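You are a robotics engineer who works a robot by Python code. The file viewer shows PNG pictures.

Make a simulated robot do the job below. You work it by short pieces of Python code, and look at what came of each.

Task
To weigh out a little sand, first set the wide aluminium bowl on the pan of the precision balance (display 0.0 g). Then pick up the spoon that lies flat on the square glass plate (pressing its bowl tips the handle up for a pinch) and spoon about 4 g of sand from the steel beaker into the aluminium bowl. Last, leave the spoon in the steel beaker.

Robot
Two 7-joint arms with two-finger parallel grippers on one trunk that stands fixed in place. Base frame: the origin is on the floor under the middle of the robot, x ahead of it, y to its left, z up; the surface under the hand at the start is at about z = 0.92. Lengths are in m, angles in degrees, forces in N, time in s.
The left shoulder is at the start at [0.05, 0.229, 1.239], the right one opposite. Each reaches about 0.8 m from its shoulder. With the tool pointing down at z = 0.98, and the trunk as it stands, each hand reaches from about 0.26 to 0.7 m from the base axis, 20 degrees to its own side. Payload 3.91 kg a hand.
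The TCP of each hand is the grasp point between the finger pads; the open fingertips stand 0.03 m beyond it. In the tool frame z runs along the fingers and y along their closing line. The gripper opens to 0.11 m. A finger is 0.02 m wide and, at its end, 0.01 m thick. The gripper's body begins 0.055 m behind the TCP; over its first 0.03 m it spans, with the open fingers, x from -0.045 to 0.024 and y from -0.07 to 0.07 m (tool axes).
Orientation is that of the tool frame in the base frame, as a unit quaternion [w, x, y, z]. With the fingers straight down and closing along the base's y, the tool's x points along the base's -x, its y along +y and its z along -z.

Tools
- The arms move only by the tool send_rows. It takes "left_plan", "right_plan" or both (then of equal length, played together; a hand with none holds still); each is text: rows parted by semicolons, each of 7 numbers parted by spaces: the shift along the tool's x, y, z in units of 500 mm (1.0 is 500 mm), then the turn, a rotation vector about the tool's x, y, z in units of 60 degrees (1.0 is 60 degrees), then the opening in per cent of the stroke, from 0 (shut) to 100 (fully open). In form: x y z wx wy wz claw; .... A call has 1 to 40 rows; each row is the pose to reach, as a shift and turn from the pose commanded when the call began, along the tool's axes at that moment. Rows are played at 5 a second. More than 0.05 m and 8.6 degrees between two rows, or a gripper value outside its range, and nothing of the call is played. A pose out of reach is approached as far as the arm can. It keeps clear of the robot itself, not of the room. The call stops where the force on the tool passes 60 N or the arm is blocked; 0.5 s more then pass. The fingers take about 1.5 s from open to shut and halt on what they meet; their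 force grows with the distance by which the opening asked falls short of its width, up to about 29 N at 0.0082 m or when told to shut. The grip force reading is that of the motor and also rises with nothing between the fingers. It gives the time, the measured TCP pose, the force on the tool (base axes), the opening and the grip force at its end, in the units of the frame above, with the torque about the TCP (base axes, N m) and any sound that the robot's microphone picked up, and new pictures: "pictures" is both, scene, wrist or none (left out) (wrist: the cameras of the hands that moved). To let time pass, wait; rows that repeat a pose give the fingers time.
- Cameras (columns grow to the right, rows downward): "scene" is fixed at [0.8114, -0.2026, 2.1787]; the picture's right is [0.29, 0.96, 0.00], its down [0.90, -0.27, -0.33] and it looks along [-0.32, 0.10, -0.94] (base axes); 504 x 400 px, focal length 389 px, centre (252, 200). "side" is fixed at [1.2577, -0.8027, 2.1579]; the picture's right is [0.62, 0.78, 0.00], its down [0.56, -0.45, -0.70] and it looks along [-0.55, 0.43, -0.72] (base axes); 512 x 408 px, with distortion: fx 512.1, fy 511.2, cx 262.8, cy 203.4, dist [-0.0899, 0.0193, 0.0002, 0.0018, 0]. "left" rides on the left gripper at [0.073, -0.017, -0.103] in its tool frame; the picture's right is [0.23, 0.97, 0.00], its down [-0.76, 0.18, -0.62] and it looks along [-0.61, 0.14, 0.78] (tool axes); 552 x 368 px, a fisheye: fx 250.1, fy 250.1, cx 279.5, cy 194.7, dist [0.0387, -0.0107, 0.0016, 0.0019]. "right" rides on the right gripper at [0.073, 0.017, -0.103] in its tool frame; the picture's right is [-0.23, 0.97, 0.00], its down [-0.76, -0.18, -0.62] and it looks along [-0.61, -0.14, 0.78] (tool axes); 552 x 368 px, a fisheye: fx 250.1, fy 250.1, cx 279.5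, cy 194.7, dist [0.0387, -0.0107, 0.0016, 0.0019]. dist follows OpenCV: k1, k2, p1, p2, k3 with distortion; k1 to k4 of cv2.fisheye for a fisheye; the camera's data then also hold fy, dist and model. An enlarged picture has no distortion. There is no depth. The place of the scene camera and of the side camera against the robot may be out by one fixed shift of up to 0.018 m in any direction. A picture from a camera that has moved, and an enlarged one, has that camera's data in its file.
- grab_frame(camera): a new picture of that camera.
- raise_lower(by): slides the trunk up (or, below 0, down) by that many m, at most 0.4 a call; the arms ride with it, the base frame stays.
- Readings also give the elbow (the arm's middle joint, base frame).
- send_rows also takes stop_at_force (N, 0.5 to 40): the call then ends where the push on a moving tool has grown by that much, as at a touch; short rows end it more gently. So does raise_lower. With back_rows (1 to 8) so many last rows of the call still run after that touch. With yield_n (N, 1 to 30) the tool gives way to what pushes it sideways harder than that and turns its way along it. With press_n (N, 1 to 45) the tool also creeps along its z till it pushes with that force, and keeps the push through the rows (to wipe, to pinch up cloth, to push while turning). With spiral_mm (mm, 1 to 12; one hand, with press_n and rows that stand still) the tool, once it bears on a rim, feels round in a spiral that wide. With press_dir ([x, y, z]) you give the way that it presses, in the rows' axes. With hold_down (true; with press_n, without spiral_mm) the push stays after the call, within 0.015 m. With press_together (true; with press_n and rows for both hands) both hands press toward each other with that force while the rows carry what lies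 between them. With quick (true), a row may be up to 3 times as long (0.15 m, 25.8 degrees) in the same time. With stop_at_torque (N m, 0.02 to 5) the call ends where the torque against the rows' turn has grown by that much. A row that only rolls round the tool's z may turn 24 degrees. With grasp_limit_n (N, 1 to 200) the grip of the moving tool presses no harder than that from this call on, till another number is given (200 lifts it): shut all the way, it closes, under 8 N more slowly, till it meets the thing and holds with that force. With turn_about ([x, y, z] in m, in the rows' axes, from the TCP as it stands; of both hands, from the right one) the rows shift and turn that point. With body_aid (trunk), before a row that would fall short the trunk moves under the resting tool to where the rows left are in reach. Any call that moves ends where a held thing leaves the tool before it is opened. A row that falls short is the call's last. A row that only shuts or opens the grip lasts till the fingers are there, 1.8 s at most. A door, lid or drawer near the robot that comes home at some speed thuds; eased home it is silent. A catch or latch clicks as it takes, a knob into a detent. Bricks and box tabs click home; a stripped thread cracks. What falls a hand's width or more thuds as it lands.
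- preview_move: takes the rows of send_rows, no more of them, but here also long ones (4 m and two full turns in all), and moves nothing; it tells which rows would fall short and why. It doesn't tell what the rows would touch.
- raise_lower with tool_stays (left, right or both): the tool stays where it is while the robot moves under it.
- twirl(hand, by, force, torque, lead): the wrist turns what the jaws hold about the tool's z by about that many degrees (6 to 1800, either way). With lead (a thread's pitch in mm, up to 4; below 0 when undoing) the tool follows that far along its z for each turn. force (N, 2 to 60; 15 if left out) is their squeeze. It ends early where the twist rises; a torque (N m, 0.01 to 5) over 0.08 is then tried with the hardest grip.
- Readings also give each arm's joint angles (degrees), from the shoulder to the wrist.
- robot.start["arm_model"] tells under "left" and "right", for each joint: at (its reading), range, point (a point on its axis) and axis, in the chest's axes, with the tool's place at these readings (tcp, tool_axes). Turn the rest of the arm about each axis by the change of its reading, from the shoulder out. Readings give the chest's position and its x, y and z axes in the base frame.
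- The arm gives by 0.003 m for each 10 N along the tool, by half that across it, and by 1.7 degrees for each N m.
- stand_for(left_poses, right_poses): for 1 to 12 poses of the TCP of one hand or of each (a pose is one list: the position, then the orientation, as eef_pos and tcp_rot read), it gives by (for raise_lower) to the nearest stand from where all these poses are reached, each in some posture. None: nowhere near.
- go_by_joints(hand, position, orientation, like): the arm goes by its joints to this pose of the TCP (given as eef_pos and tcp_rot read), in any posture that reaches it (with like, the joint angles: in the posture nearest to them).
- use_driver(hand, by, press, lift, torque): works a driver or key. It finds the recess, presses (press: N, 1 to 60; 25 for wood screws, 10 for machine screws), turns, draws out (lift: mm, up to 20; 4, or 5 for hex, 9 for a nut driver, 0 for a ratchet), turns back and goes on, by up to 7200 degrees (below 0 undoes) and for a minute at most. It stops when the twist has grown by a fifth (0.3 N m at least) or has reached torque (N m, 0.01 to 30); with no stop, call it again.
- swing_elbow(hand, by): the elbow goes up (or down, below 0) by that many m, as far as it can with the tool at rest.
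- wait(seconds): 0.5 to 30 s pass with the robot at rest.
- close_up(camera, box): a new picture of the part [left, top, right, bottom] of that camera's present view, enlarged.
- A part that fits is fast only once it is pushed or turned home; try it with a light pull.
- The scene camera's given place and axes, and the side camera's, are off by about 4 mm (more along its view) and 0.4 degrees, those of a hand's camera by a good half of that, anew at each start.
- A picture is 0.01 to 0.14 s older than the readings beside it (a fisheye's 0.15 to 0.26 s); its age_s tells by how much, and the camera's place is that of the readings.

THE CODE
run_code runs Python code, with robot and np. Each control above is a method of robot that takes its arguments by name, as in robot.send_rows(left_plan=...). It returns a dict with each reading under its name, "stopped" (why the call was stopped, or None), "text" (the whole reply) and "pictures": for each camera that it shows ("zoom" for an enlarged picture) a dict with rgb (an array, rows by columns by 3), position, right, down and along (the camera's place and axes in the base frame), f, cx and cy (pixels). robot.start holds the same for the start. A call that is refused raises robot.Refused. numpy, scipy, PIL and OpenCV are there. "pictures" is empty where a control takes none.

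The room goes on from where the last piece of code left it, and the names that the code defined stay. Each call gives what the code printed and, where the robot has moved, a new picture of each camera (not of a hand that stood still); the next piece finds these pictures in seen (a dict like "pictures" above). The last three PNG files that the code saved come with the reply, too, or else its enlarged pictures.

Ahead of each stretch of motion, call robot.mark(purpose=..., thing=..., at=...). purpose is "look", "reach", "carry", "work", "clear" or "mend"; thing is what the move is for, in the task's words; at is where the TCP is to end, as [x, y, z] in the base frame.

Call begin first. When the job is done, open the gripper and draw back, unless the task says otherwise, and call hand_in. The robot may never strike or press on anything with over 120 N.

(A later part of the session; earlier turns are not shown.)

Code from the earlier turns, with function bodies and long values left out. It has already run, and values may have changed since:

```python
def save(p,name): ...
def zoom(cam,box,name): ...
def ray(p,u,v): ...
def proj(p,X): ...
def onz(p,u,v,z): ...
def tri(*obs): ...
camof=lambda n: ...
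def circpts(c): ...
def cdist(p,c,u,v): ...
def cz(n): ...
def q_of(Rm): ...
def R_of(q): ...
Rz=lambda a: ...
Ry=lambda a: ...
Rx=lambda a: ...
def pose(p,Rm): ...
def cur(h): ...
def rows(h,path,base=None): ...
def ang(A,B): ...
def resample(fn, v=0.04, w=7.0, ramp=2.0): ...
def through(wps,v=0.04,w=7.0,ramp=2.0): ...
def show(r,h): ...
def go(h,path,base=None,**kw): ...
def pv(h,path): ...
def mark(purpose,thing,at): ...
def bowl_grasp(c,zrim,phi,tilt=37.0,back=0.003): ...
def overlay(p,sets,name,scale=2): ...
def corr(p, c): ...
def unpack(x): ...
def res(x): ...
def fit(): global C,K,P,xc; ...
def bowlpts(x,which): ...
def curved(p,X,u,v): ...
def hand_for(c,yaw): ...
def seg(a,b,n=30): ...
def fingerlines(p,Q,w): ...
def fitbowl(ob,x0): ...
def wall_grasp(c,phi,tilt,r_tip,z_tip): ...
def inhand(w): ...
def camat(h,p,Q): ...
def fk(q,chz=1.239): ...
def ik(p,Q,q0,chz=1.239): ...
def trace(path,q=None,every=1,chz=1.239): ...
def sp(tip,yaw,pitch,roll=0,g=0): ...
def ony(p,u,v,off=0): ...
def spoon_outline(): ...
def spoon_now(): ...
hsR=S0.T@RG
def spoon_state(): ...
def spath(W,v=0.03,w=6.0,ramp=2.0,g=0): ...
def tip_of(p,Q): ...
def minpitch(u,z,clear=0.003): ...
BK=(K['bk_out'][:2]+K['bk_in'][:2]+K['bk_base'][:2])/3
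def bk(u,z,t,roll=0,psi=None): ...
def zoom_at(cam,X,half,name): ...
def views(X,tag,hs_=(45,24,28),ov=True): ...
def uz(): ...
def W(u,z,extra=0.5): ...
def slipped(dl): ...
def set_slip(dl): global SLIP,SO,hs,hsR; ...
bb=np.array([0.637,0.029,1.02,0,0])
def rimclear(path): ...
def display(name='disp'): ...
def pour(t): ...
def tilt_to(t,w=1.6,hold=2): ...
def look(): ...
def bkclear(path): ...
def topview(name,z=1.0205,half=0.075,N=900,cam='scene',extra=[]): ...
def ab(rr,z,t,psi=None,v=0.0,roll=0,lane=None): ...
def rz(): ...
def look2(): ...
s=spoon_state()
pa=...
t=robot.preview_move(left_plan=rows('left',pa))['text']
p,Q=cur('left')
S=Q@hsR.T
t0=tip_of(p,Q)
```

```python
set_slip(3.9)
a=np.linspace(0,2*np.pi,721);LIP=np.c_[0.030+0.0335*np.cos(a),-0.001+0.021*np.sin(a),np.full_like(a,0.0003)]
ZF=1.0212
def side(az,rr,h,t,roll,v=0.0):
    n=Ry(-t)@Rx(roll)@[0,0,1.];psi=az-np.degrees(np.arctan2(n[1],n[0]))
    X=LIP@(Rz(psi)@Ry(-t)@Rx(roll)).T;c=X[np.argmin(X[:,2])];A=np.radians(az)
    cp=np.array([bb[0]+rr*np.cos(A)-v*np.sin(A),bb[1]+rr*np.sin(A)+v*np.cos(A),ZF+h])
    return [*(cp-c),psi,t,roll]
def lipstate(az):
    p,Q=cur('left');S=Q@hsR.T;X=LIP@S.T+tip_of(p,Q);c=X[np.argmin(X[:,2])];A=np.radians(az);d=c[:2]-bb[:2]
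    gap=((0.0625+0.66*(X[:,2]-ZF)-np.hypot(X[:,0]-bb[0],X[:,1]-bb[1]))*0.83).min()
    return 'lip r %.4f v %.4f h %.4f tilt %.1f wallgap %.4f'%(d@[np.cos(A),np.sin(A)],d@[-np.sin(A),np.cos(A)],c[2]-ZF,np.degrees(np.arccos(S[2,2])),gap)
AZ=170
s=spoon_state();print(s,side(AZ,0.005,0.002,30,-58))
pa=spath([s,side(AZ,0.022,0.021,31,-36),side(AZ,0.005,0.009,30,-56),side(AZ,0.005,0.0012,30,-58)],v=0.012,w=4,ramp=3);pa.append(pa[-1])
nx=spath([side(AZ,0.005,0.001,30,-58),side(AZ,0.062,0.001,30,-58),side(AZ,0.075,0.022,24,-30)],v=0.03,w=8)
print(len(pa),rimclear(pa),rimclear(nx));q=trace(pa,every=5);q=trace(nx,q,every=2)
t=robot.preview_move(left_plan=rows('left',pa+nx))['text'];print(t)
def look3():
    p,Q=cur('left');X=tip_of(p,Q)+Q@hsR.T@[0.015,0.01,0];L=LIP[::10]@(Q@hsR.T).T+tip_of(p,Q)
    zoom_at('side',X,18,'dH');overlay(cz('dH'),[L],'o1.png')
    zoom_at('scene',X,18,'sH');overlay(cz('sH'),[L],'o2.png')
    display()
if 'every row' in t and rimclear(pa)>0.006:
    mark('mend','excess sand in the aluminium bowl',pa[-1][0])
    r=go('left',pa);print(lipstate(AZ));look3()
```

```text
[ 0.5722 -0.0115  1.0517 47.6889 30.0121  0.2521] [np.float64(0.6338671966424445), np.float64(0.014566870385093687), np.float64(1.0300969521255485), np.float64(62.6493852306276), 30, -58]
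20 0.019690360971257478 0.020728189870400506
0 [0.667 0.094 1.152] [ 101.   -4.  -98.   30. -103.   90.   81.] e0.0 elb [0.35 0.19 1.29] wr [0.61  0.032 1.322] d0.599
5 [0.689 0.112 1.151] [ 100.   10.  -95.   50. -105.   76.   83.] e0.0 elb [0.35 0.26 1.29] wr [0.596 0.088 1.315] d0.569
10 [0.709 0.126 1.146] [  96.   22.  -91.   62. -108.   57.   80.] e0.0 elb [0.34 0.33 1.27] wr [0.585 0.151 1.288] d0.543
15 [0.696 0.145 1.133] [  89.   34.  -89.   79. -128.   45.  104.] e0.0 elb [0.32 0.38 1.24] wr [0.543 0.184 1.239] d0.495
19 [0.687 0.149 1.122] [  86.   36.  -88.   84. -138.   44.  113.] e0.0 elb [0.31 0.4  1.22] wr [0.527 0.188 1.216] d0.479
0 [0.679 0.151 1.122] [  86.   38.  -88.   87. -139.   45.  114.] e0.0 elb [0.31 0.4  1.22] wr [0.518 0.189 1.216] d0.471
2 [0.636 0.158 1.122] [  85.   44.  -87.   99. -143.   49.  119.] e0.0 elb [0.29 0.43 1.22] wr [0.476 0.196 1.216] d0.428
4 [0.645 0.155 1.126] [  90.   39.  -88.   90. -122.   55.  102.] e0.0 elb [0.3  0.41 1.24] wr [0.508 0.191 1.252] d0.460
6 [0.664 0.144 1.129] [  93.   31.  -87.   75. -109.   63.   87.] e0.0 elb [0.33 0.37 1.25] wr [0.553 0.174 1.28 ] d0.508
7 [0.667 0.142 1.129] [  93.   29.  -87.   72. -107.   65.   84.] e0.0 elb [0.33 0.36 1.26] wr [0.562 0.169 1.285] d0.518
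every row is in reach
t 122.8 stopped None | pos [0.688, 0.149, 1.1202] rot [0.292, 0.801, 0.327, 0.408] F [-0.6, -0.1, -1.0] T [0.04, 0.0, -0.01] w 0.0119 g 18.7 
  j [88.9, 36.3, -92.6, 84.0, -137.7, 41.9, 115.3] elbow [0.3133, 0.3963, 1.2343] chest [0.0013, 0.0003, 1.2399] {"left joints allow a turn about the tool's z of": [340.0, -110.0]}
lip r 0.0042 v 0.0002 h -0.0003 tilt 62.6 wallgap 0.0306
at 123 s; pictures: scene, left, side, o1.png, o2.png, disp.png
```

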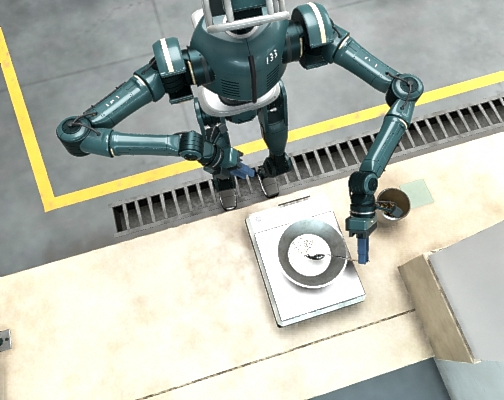

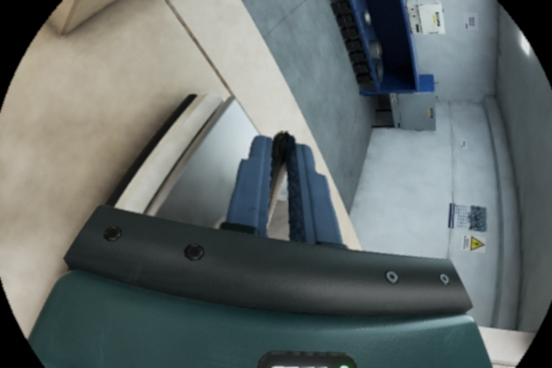

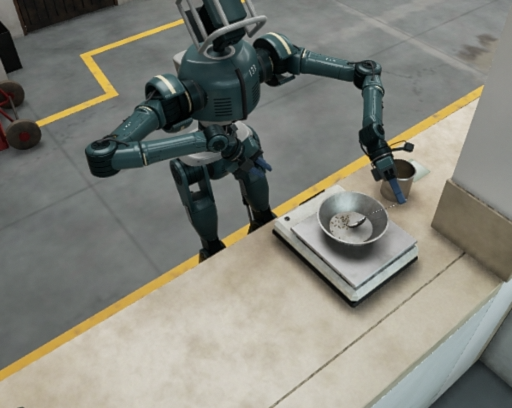

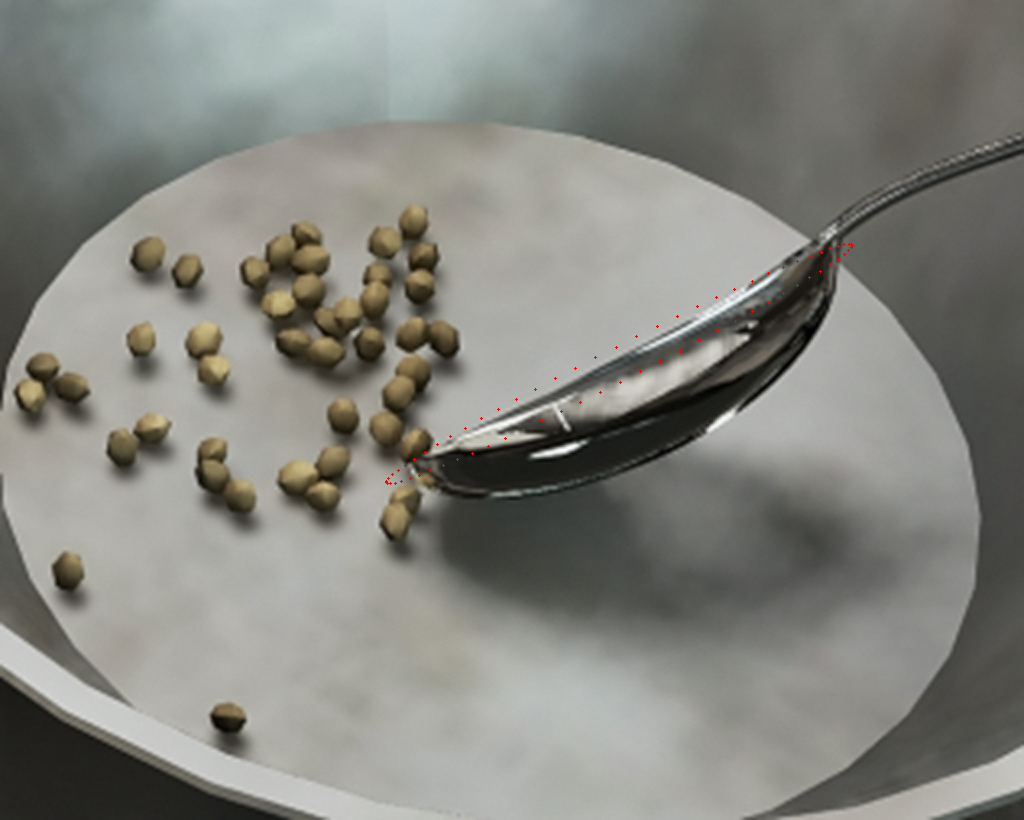

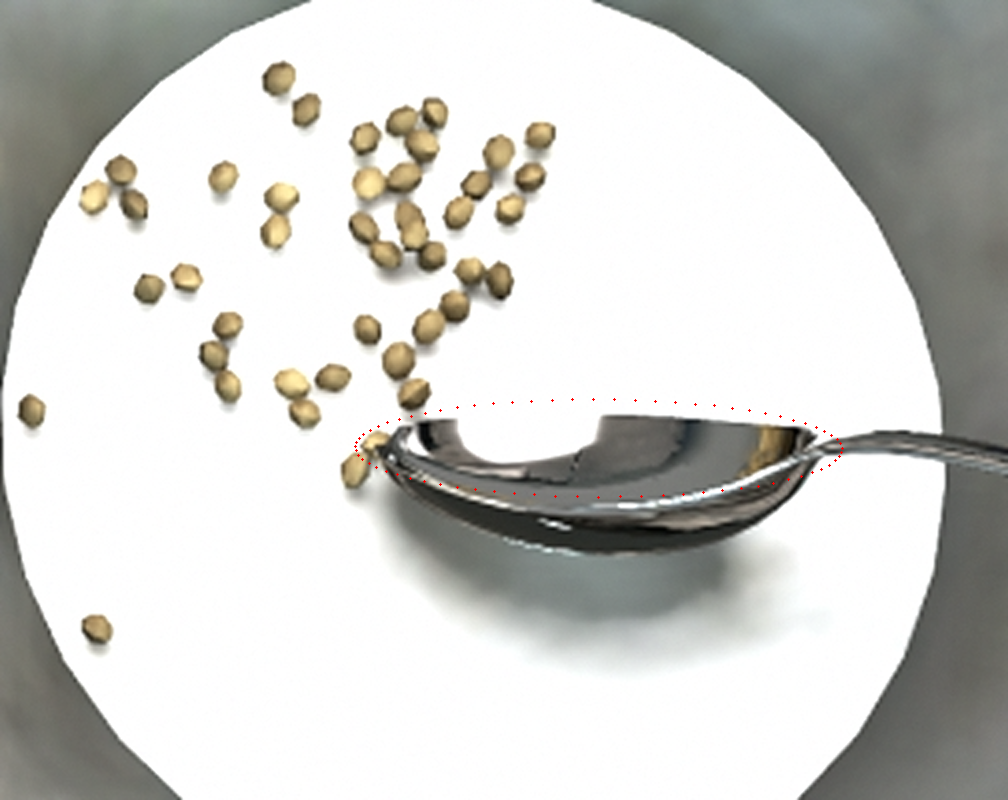

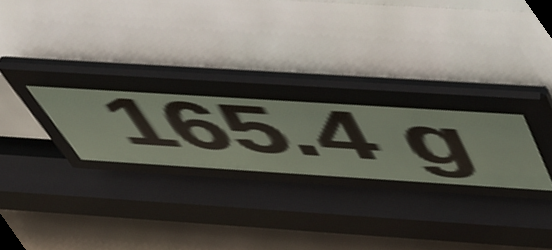

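```python
def nudge(d,n=2):
    p,Q=cur('left');return go('left',[(p+np.array(d),Q,0)]*n)
r=nudge([0,0,-0.0012],3);print(lipstate(AZ));display()
```

```text
t 123.7 stopped None | pos [0.6887, 0.1497, 1.1203] rot [0.292, 0.801, 0.327, 0.408] F [-0.3, 0.0, -0.1] T [0.04, -0.02, 0.01] w 0.0118 g 18.4 
  j [88.7, 36.3, -92.5, 83.9, -137.8, 41.8, 115.3] elbow [0.3117, 0.3944, 1.2347] chest [0.0012, 0.0004, 1.2399] {'left_mean force': [-0.14, -0.07, -0.77], 'right_mean force': [-0.47, 0.59, -0.11], "left joints allow a turn about the tool's z of": [340.0, -110.0]}
lip r 0.0037 v -0.0006 h -0.0002 tilt 62.6 wallgap 0.0299
at 124 s; pictures: scene, side, disp.png
```

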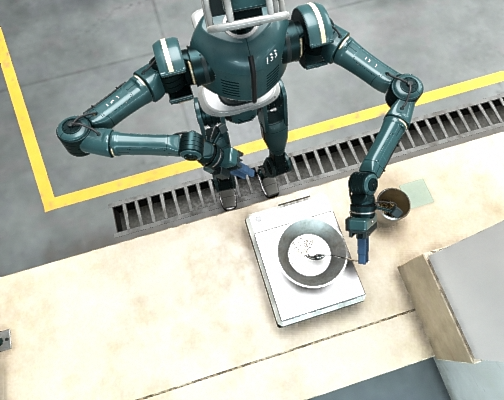

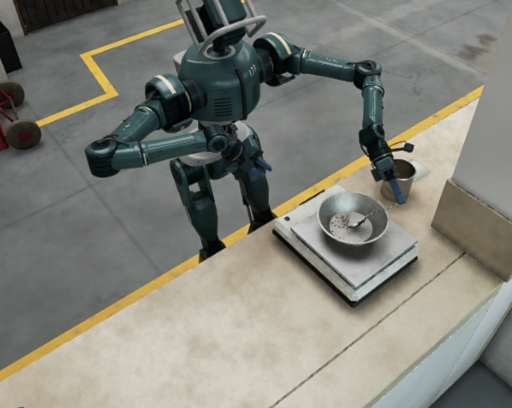

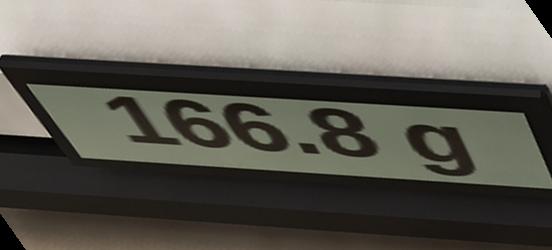

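```python
s=spoon_state()
pa=spath([s,side(AZ,0.012,-0.0009,30,-58),side(AZ,0.040,-0.0011,30,-58)],v=0.0045,w=2,ramp=2);pa.append(pa[-1])
mark('mend','excess sand in the aluminium bowl',pa[-1][0])
r=go('left',pa);print(lipstate(AZ));look3()
```

```text
t 126.6 stopped None | pos [0.6534, 0.1538, 1.1198] rot [0.293, 0.801, 0.327, 0.407] F [0.0, 0.3, 0.1] T [-0.05, 0.01, 0.01] w 0.0119 g 18.3 
  j [87.5, 41.6, -91.1, 94.2, -141.8, 46.1, 119.3] elbow [0.2942, 0.4193, 1.2274] chest [0.0012, 0.0004, 1.2399] {"left joints allow a turn about the tool's z of": [340.0, -110.0]}
lip r 0.0394 v 0.0014 h -0.0004 tilt 62.6 wallgap 0.0189
at 127 s; pictures: scene, left, side, o1.png, o2.png, disp.png
```

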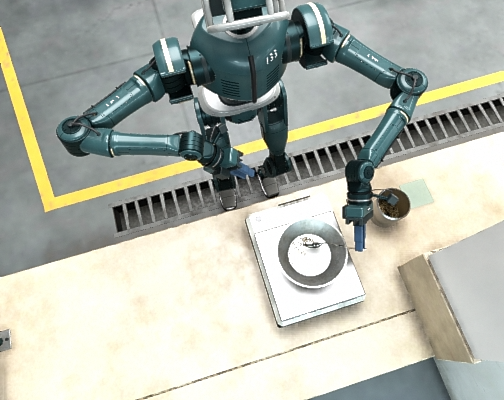

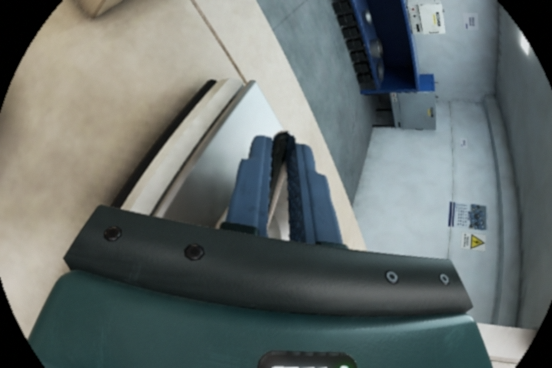

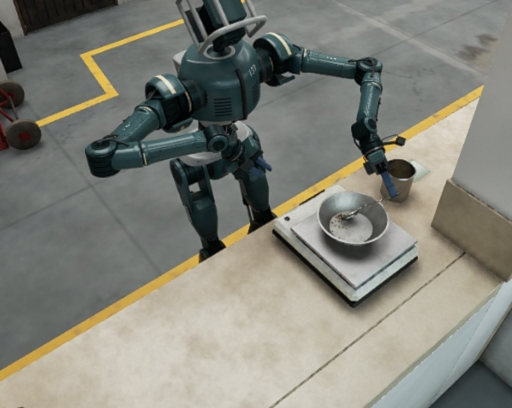

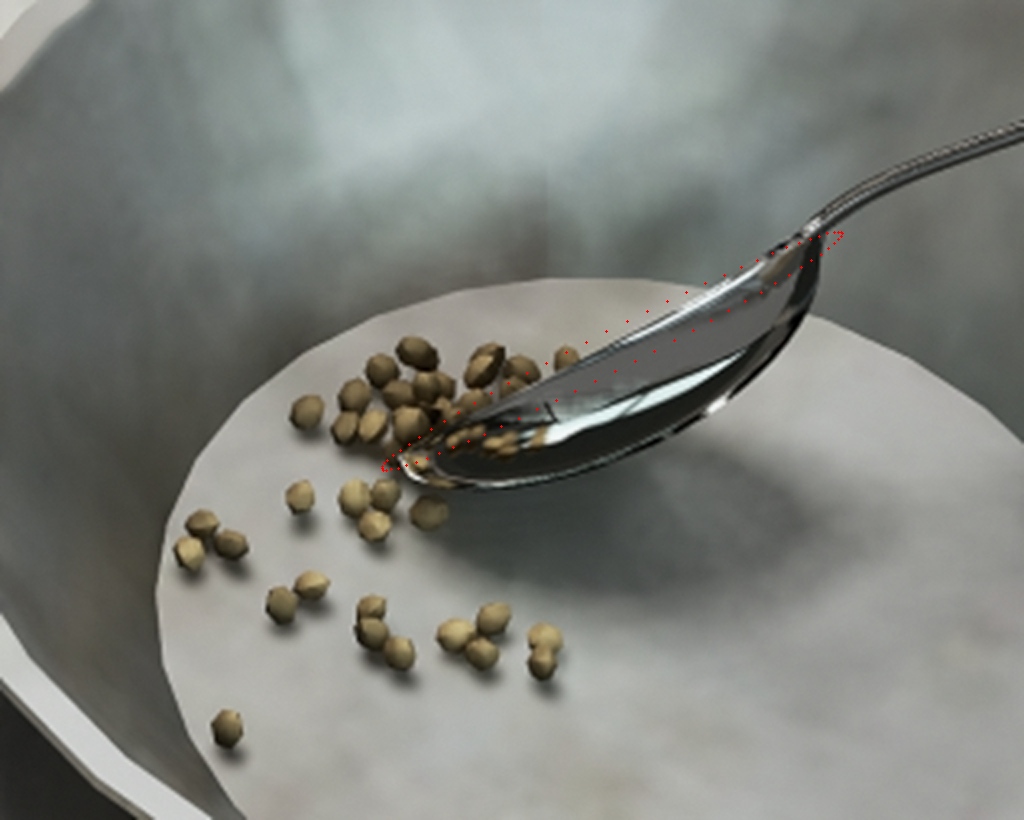

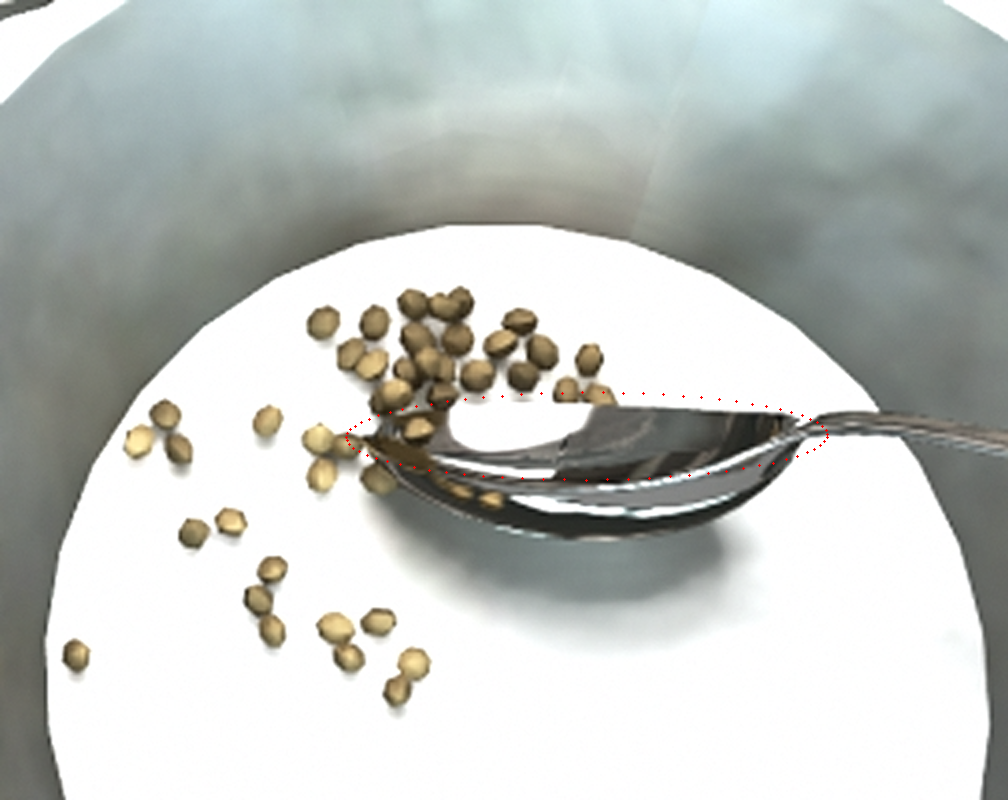

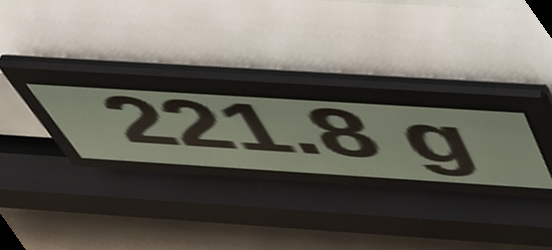

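```python
s=spoon_state()
pa=spath([s,side(AZ,0.05,-0.0004,30,-55,v=0.002),side(AZ,0.0605,-0.0004,30,-51,v=0.002)],v=0.004,w=1.5,ramp=2);pa.append(pa[-1])
mark('mend','excess sand in the aluminium bowl',pa[-1][0])
r=go('left',pa);print(lipstate(AZ));look3()
```

```text
t 128.4 stopped None | pos [0.6443, 0.1523, 1.1214] rot [0.261, 0.828, 0.322, 0.378] F [-0.2, -0.4, -0.2] T [-0.05, 0.07, 0.01] w 0.0119 g 18.9 
  j [90.4, 40.8, -92.1, 94.0, -133.0, 49.8, 112.7] elbow [0.2993, 0.4151, 1.2419] chest [0.0012, 0.0004, 1.2399] {"left joints allow a turn about the tool's z of": [320.0, -110.0]}
lip r 0.0596 v 0.0016 h 0.0002 tilt 57.2 wallgap 0.0025
at 130 s; pictures: scene, left, side, o1.png, o2.png, disp.png
```

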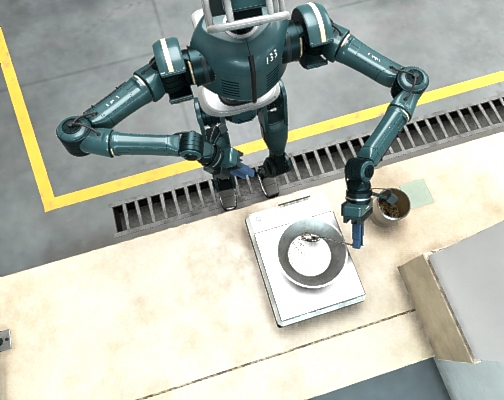

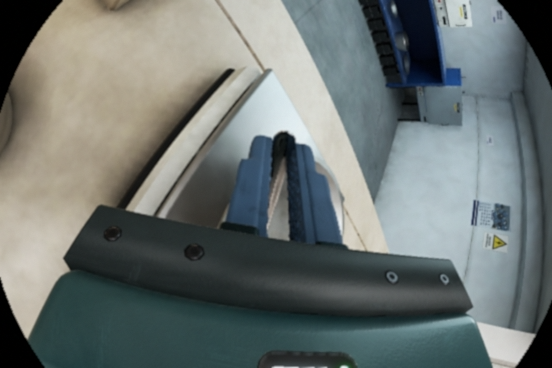

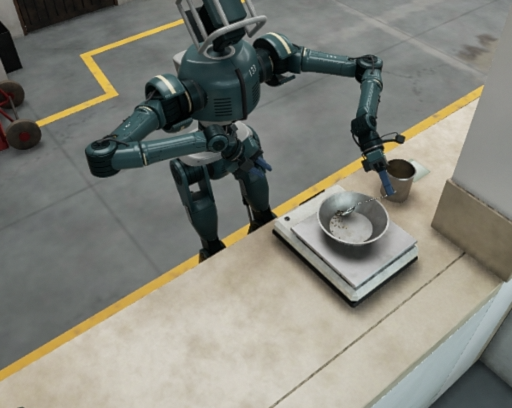

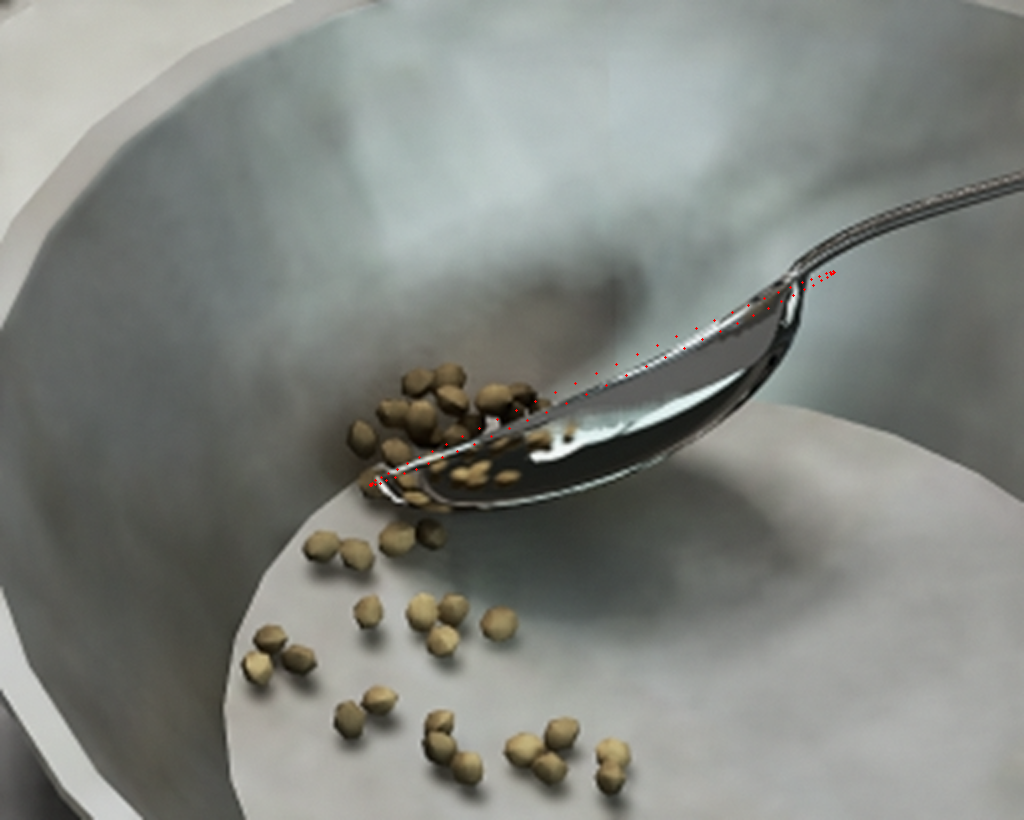

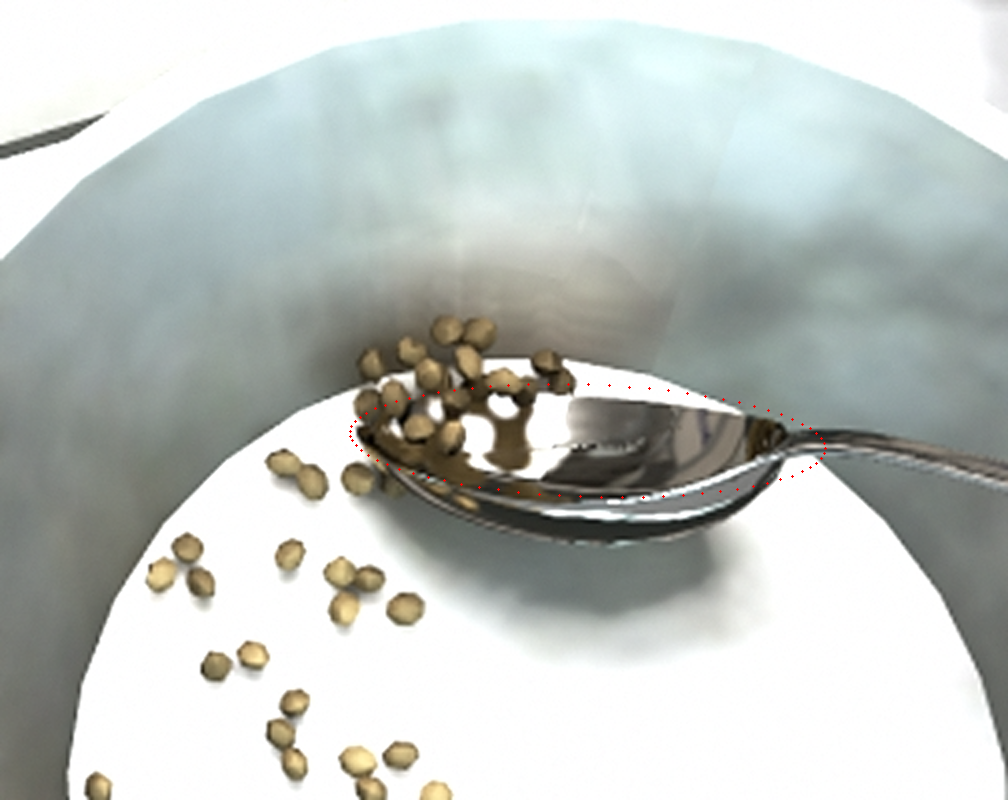

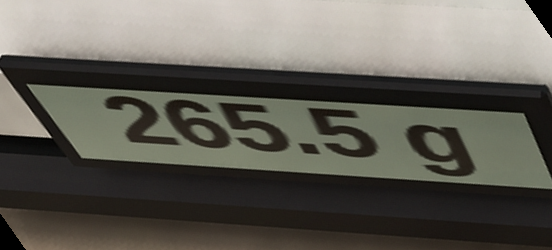

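```python
s=spoon_state()
WP=[s,side(AZ,0.0635,0.001,29.5,-49,v=0.0015),side(AZ,0.0685,0.008,26.5,-42,v=0.0015),side(AZ,0.0755,0.019,22,-33,v=0.0015),side(AZ,0.080,0.027,18,-25,v=0.0015),side(AZ,0.076,0.036,15,-19,v=0.0015)]
pa=spath(WP,v=0.0035,w=1.8,ramp=2);pa+=[pa[-1]]*2;print(len(pa),rimclear(pa));print(np.array(WP))
t=robot.preview_move(left_plan=rows('left',pa))['text'];print(t)
if 'every row' in t and rimclear(pa)>0.004:
    mark('mend','excess sand in the aluminium bowl',pa[-1][0])
    r=go('left',pa);print(lipstate(AZ));look3()
```

```text
24 0.020419068909023876
[[  0.5804   0.0232   1.0275  58.37    30.0272 -51.2764]
 [  0.5767   0.024    1.0281  56.8263  29.5    -49.    ]
 [  0.5725   0.0247   1.0345  53.6392  26.5    -42.    ]
 [  0.5664   0.0258   1.0447  50.0218  22.     -33.    ]
 [  0.5624   0.0269   1.0516  46.468   18.     -25.    ]
 [  0.5665   0.0266   1.0597  43.0691  15.     -19.    ]]
every row is in reach
t 137.2 stopped None | pos [0.6807, 0.1409, 1.1174] rot [0.114, 0.923, 0.337, 0.149] F [0.2, 0.2, -0.8] T [0.02, -0.05, 0.01] w 0.0119 g 17.9 
  j [95.4, 17.7, -90.1, 49.8, -92.6, 73.7, 72.9] elbow [0.3477, 0.3037, 1.2706] chest [0.0001, 0.0007, 1.2412] {'left_mean force': [0.23, 0.07, -0.44], 'right_mean force': [-0.26, -0.02, 0.29], "left joints allow a turn about the tool's z of": [240.0, -100.0]}
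lip r 0.0757 v 0.0015 h 0.0341 tilt 24.2 wallgap 0.0077
at 137 s; pictures: scene, left, side, o1.png, o2.png, disp.png
```

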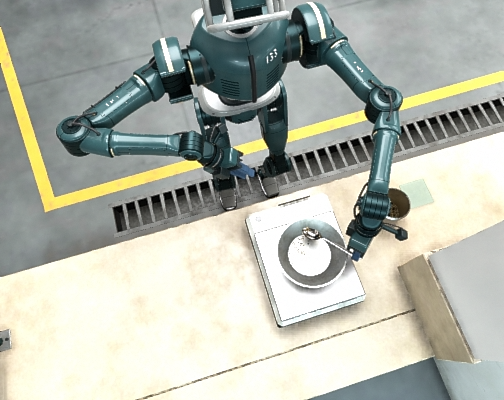

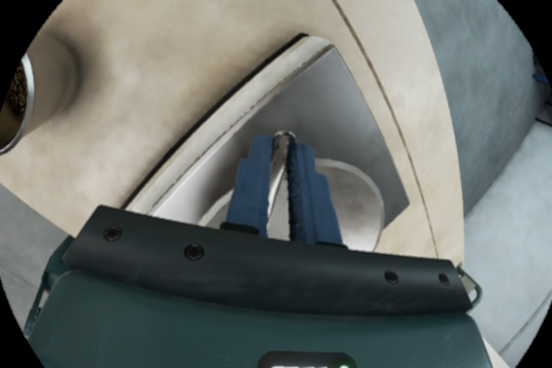

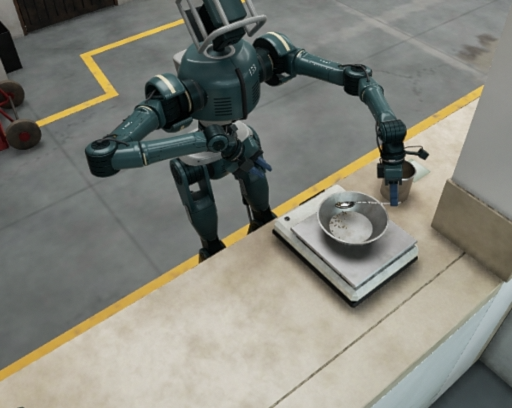

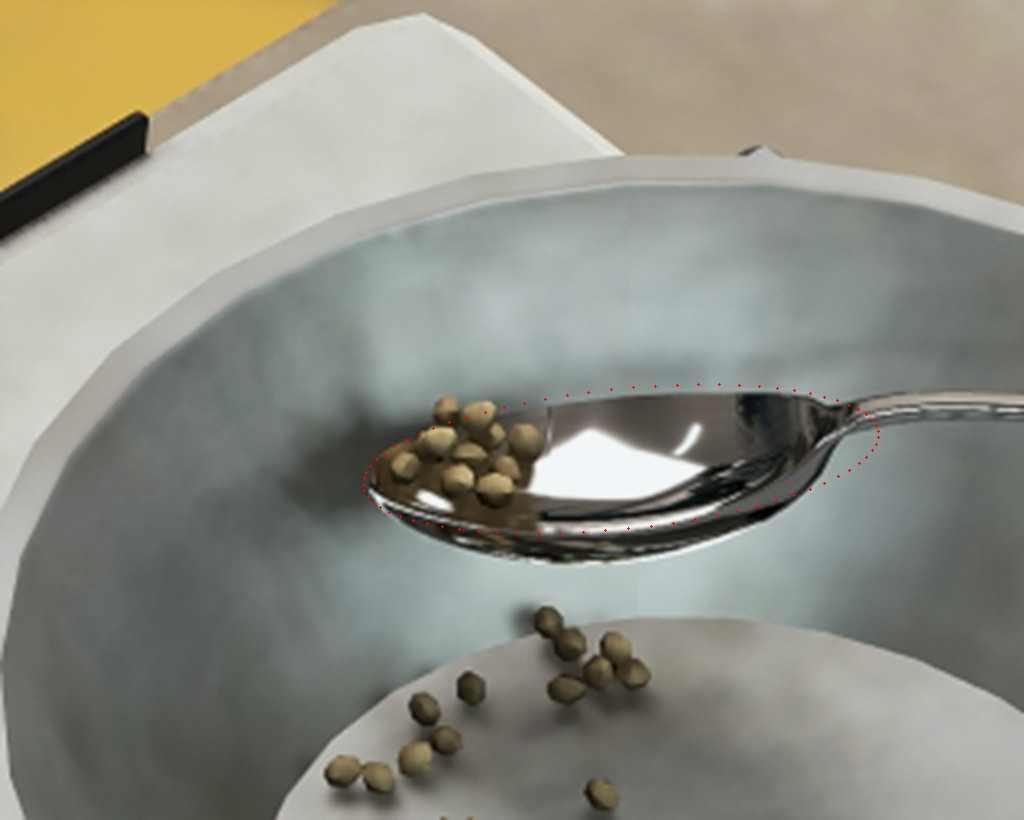

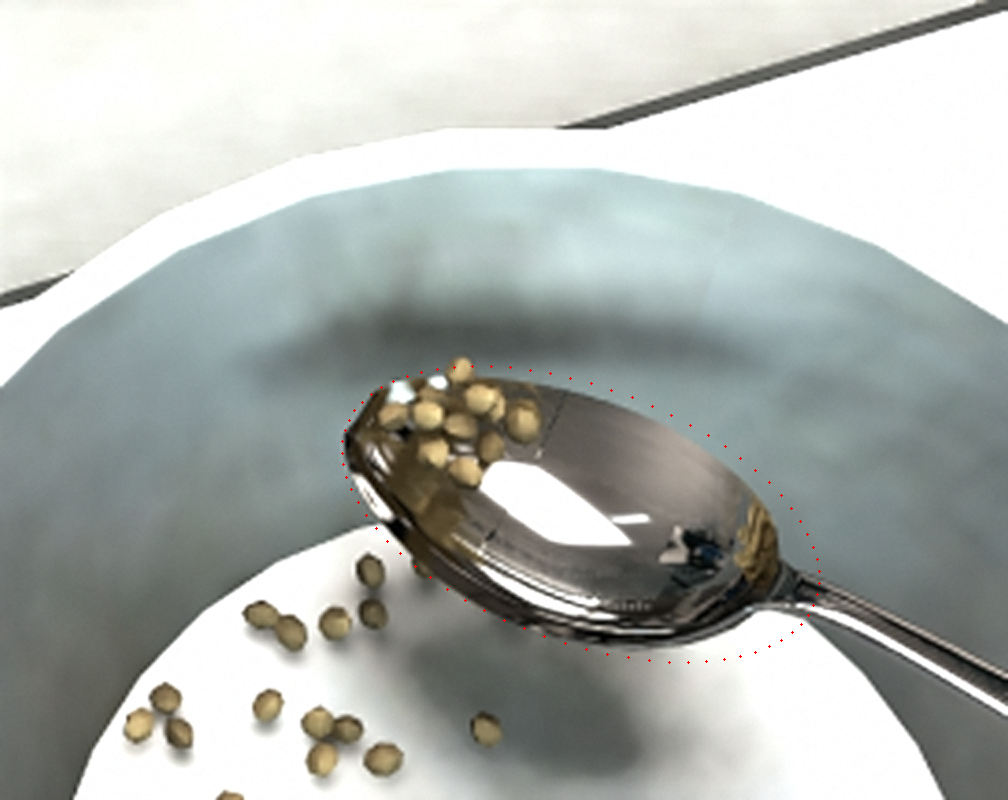

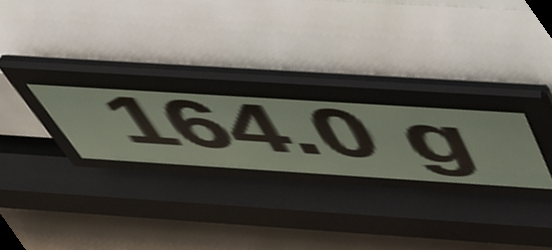

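```python
s=spoon_state()
WP=[s,[0.578,0.035,1.082,58,9,-9],[0.583,0.09,1.097,76,4,-1],[0.572,0.2,1.092,84,3,0],bk(-0.032,1.06,7,psi=80),bk(-0.032,1.03,17,psi=76)]
pa=spath(WP,v=0.015,w=2.8,ramp=3);print(len(pa),rimclear(pa),bkclear(pa));q=trace(pa,every=5)
def lipclear(path):
    return min(np.hypot(np.hypot(X[:,0]-bb[0],X[:,1]-bb[1])-0.098,X[:,2]-1.067).min() for X in [LIP@(Q@hsR.T).T+tip_of(p,Q) for p,Q,g in path])
print(lipclear(pa))
t=robot.preview_move(left_plan=rows('left',pa[:40]))['text'];print(t)
if 'every row' in t and len(pa)<=40 and min(rimclear(pa),bkclear(pa),lipclear(pa))>0.008:
    mark('carry','spoon',pa[-1][0])
    r=go('left',pa);print(uz())
    views([BK[0],BK[1],1.04],'J',hs_=(35,18,22));display()
```

```text
37 0.020230953792091652 0.012999999999999855
0 [0.68  0.142 1.118] [ 96.  17. -90.  49. -92.  74.  73.] e0.0 elb [0.35 0.3  1.27] wr [0.615 0.162 1.295] d0.571
5 [0.673 0.162 1.123] [ 97.  15. -91.  42. -91.  82.  78.] e0.0 elb [0.35 0.29 1.28] wr [0.626 0.168 1.307] d0.584
10 [0.655 0.192 1.125] [ 98.  16. -92.  40. -89.  90.  86.] e0.0 elb [0.35 0.3  1.28] wr [0.631 0.191 1.314] d0.587
15 [0.627 0.244 1.126] [ 98.  24. -92.  45. -86.  95.  96.] e0.0 elb [0.34 0.33 1.28] wr [0.624 0.244 1.316] d0.579
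20 [0.602 0.314 1.121] [ 98.  35. -92.  53. -86.  96. 100.] e0.0 elb [0.31 0.39 1.28] wr [0.603 0.316 1.311] d0.564
25 [0.587 0.386 1.116] [ 98.  42. -92.  52. -86.  96.  94.] e0.0 elb [0.29 0.42 1.27] wr [0.589 0.388 1.305] d0.566
30 [0.585 0.459 1.101] [ 97.  44. -94.  43. -89.  94.  81.] e0.0 elb [0.29 0.43 1.27] wr [0.585 0.452 1.291] d0.582
35 [0.593 0.454 1.096] [ 98.  44. -97.  51. -97.  91.  83.] e0.0 elb [0.28 0.43 1.27] wr [0.584 0.414 1.281] d0.567
36 [0.593 0.453 1.096] [ 98.  44. -98.  52. -97.  91.  84.] e0.0 elb [0.28 0.43 1.27] wr [0.584 0.411 1.281] d0.566
0.024930777147821968
every row is in reach
t 145.0 stopped None | pos [0.5923, 0.4537, 1.0942] rot [-0.073, 0.781, 0.615, 0.086] F [0.2, 0.4, 0.2] T [0.01, 0.01, 0.01] w 0.0119 g 18.4 
  j [97.0, 44.3, -96.3, 51.9, -98.1, 91.1, 83.5] elbow [0.2805, 0.4325, 1.2663] chest [0.0001, 0.0007, 1.2412] {"left joints allow a turn about the tool's z of": [250.0, -90.0]}
u -0.0322 v 0.0008 z 1.0290 pitch 16.8
at 145 s; pictures: scene, left, side, osJ.png, odJ.png, disp.png
```

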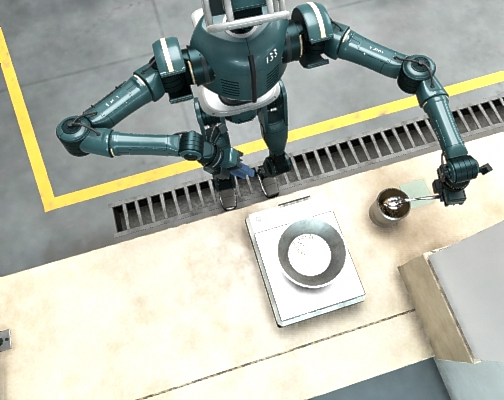

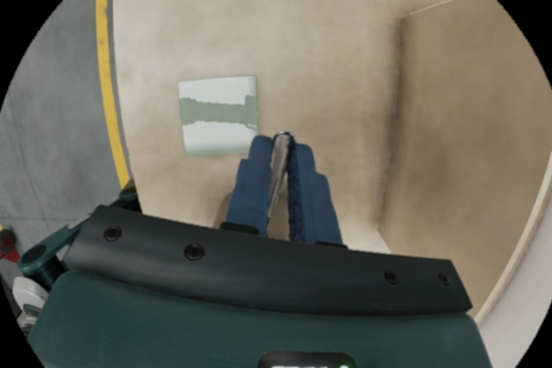

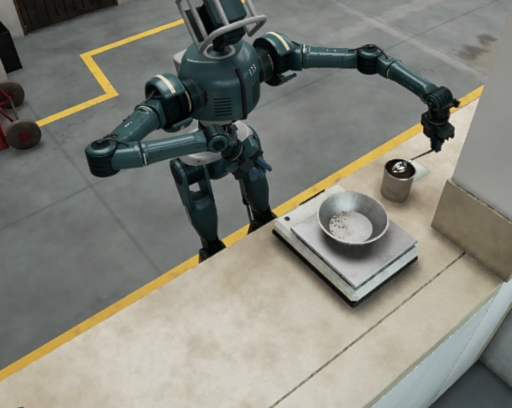

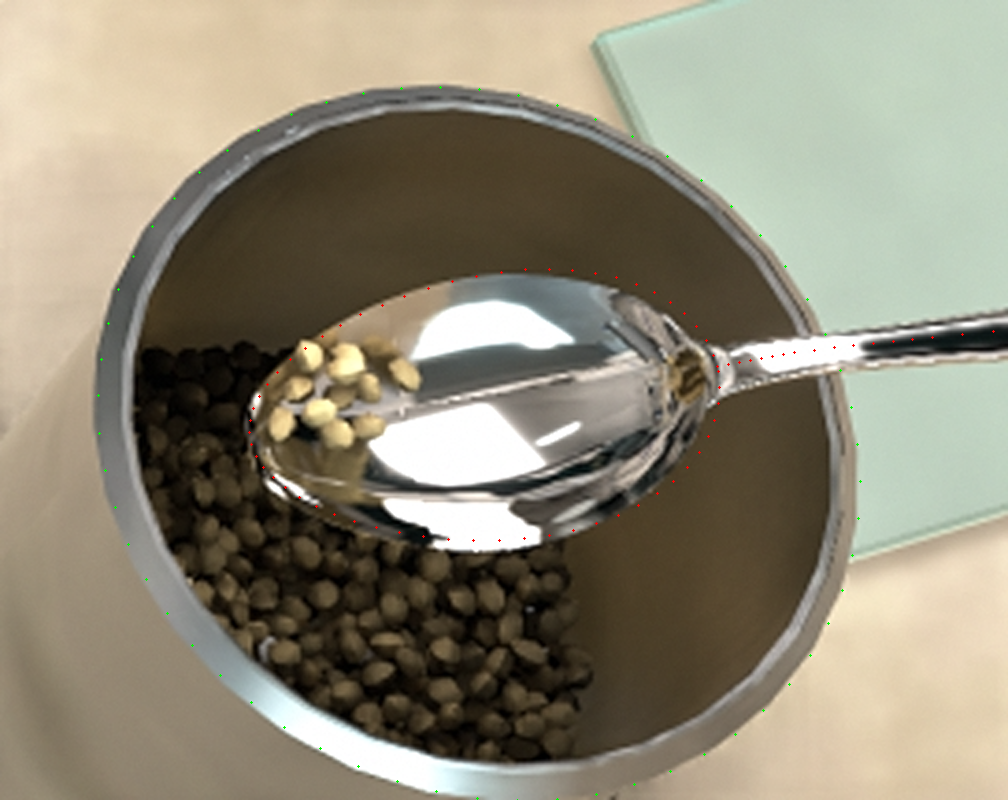

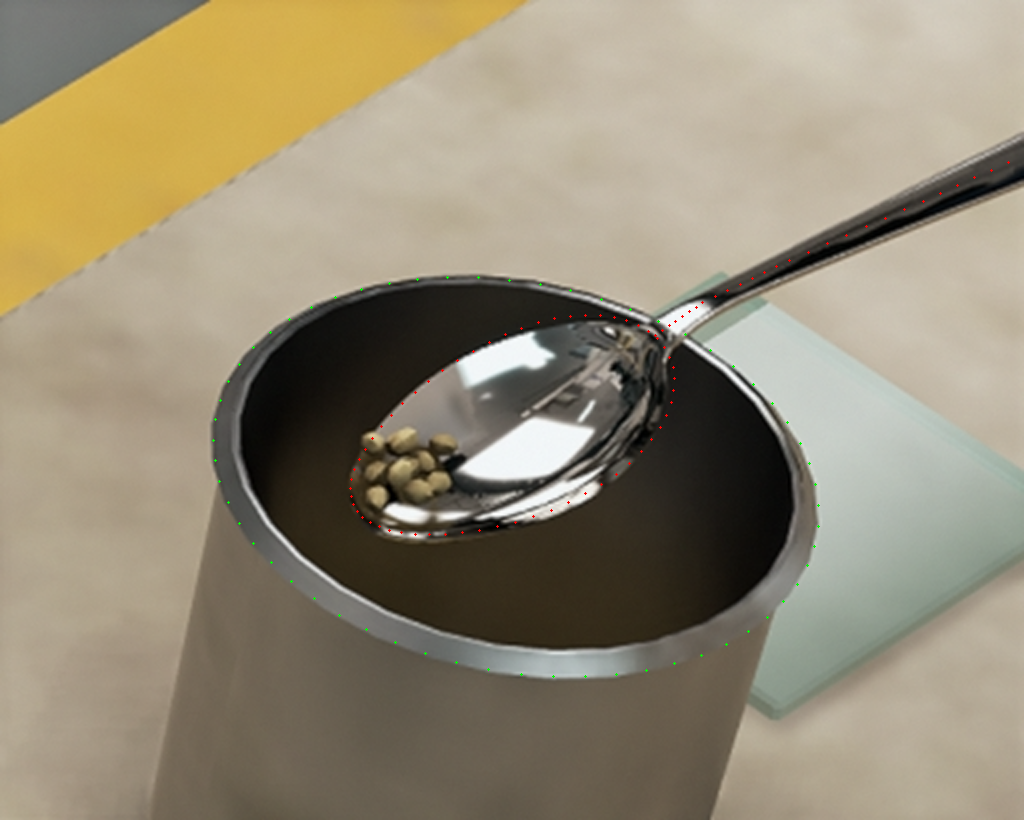

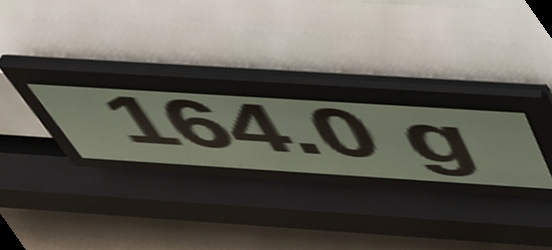

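```python
s=spoon_state()
WP=[s,W(-0.030,0.99,4),W(-0.027,0.96,3),W(-0.027,0.942,1.0),bk(-0.033,0.929,minpitch(-0.033,0.929,0.0015))]
pa=spath(WP,v=0.009,w=3.2,ramp=4);pa.append(pa[-1]);print(len(pa),bkclear(pa),WP[-1])
t=robot.preview_move(left_plan=rows('left',pa))['text'];print(t)
if 'every row' in t:
    mark('carry','spoon',pa[-1][0])
    r=go('left',pa);print(uz())
    views([BK[0],BK[1],1.02],'K')
```

```text
20 0.001597683736727844 [np.float64(0.555004089308565), np.float64(0.29815264683088427), 0.929, 75, np.float64(56.0), 0]
every row is in reach
t 149.1 stopped None | pos [0.5767, 0.3775, 1.0814] rot [-0.267, 0.709, 0.55, 0.35] F [-0.5, 0.1, 0.3] T [-0.05, 0.04, 0.0] w 0.0118 g 17.8 
  j [99.7, 37.8, -113.1, 80.8, -125.7, 99.3, 118.4] elbow [0.3065, 0.4056, 1.2745] chest [-0.0008, 0.0004, 1.2408] {"left joints allow a turn about the tool's z of": [290.0, -60.0]}
u -0.0325 v -0.0018 z 0.9302 pitch 56.2
at 151 s; pictures: scene, left, side, orK.png, osK.png, odK.png
```

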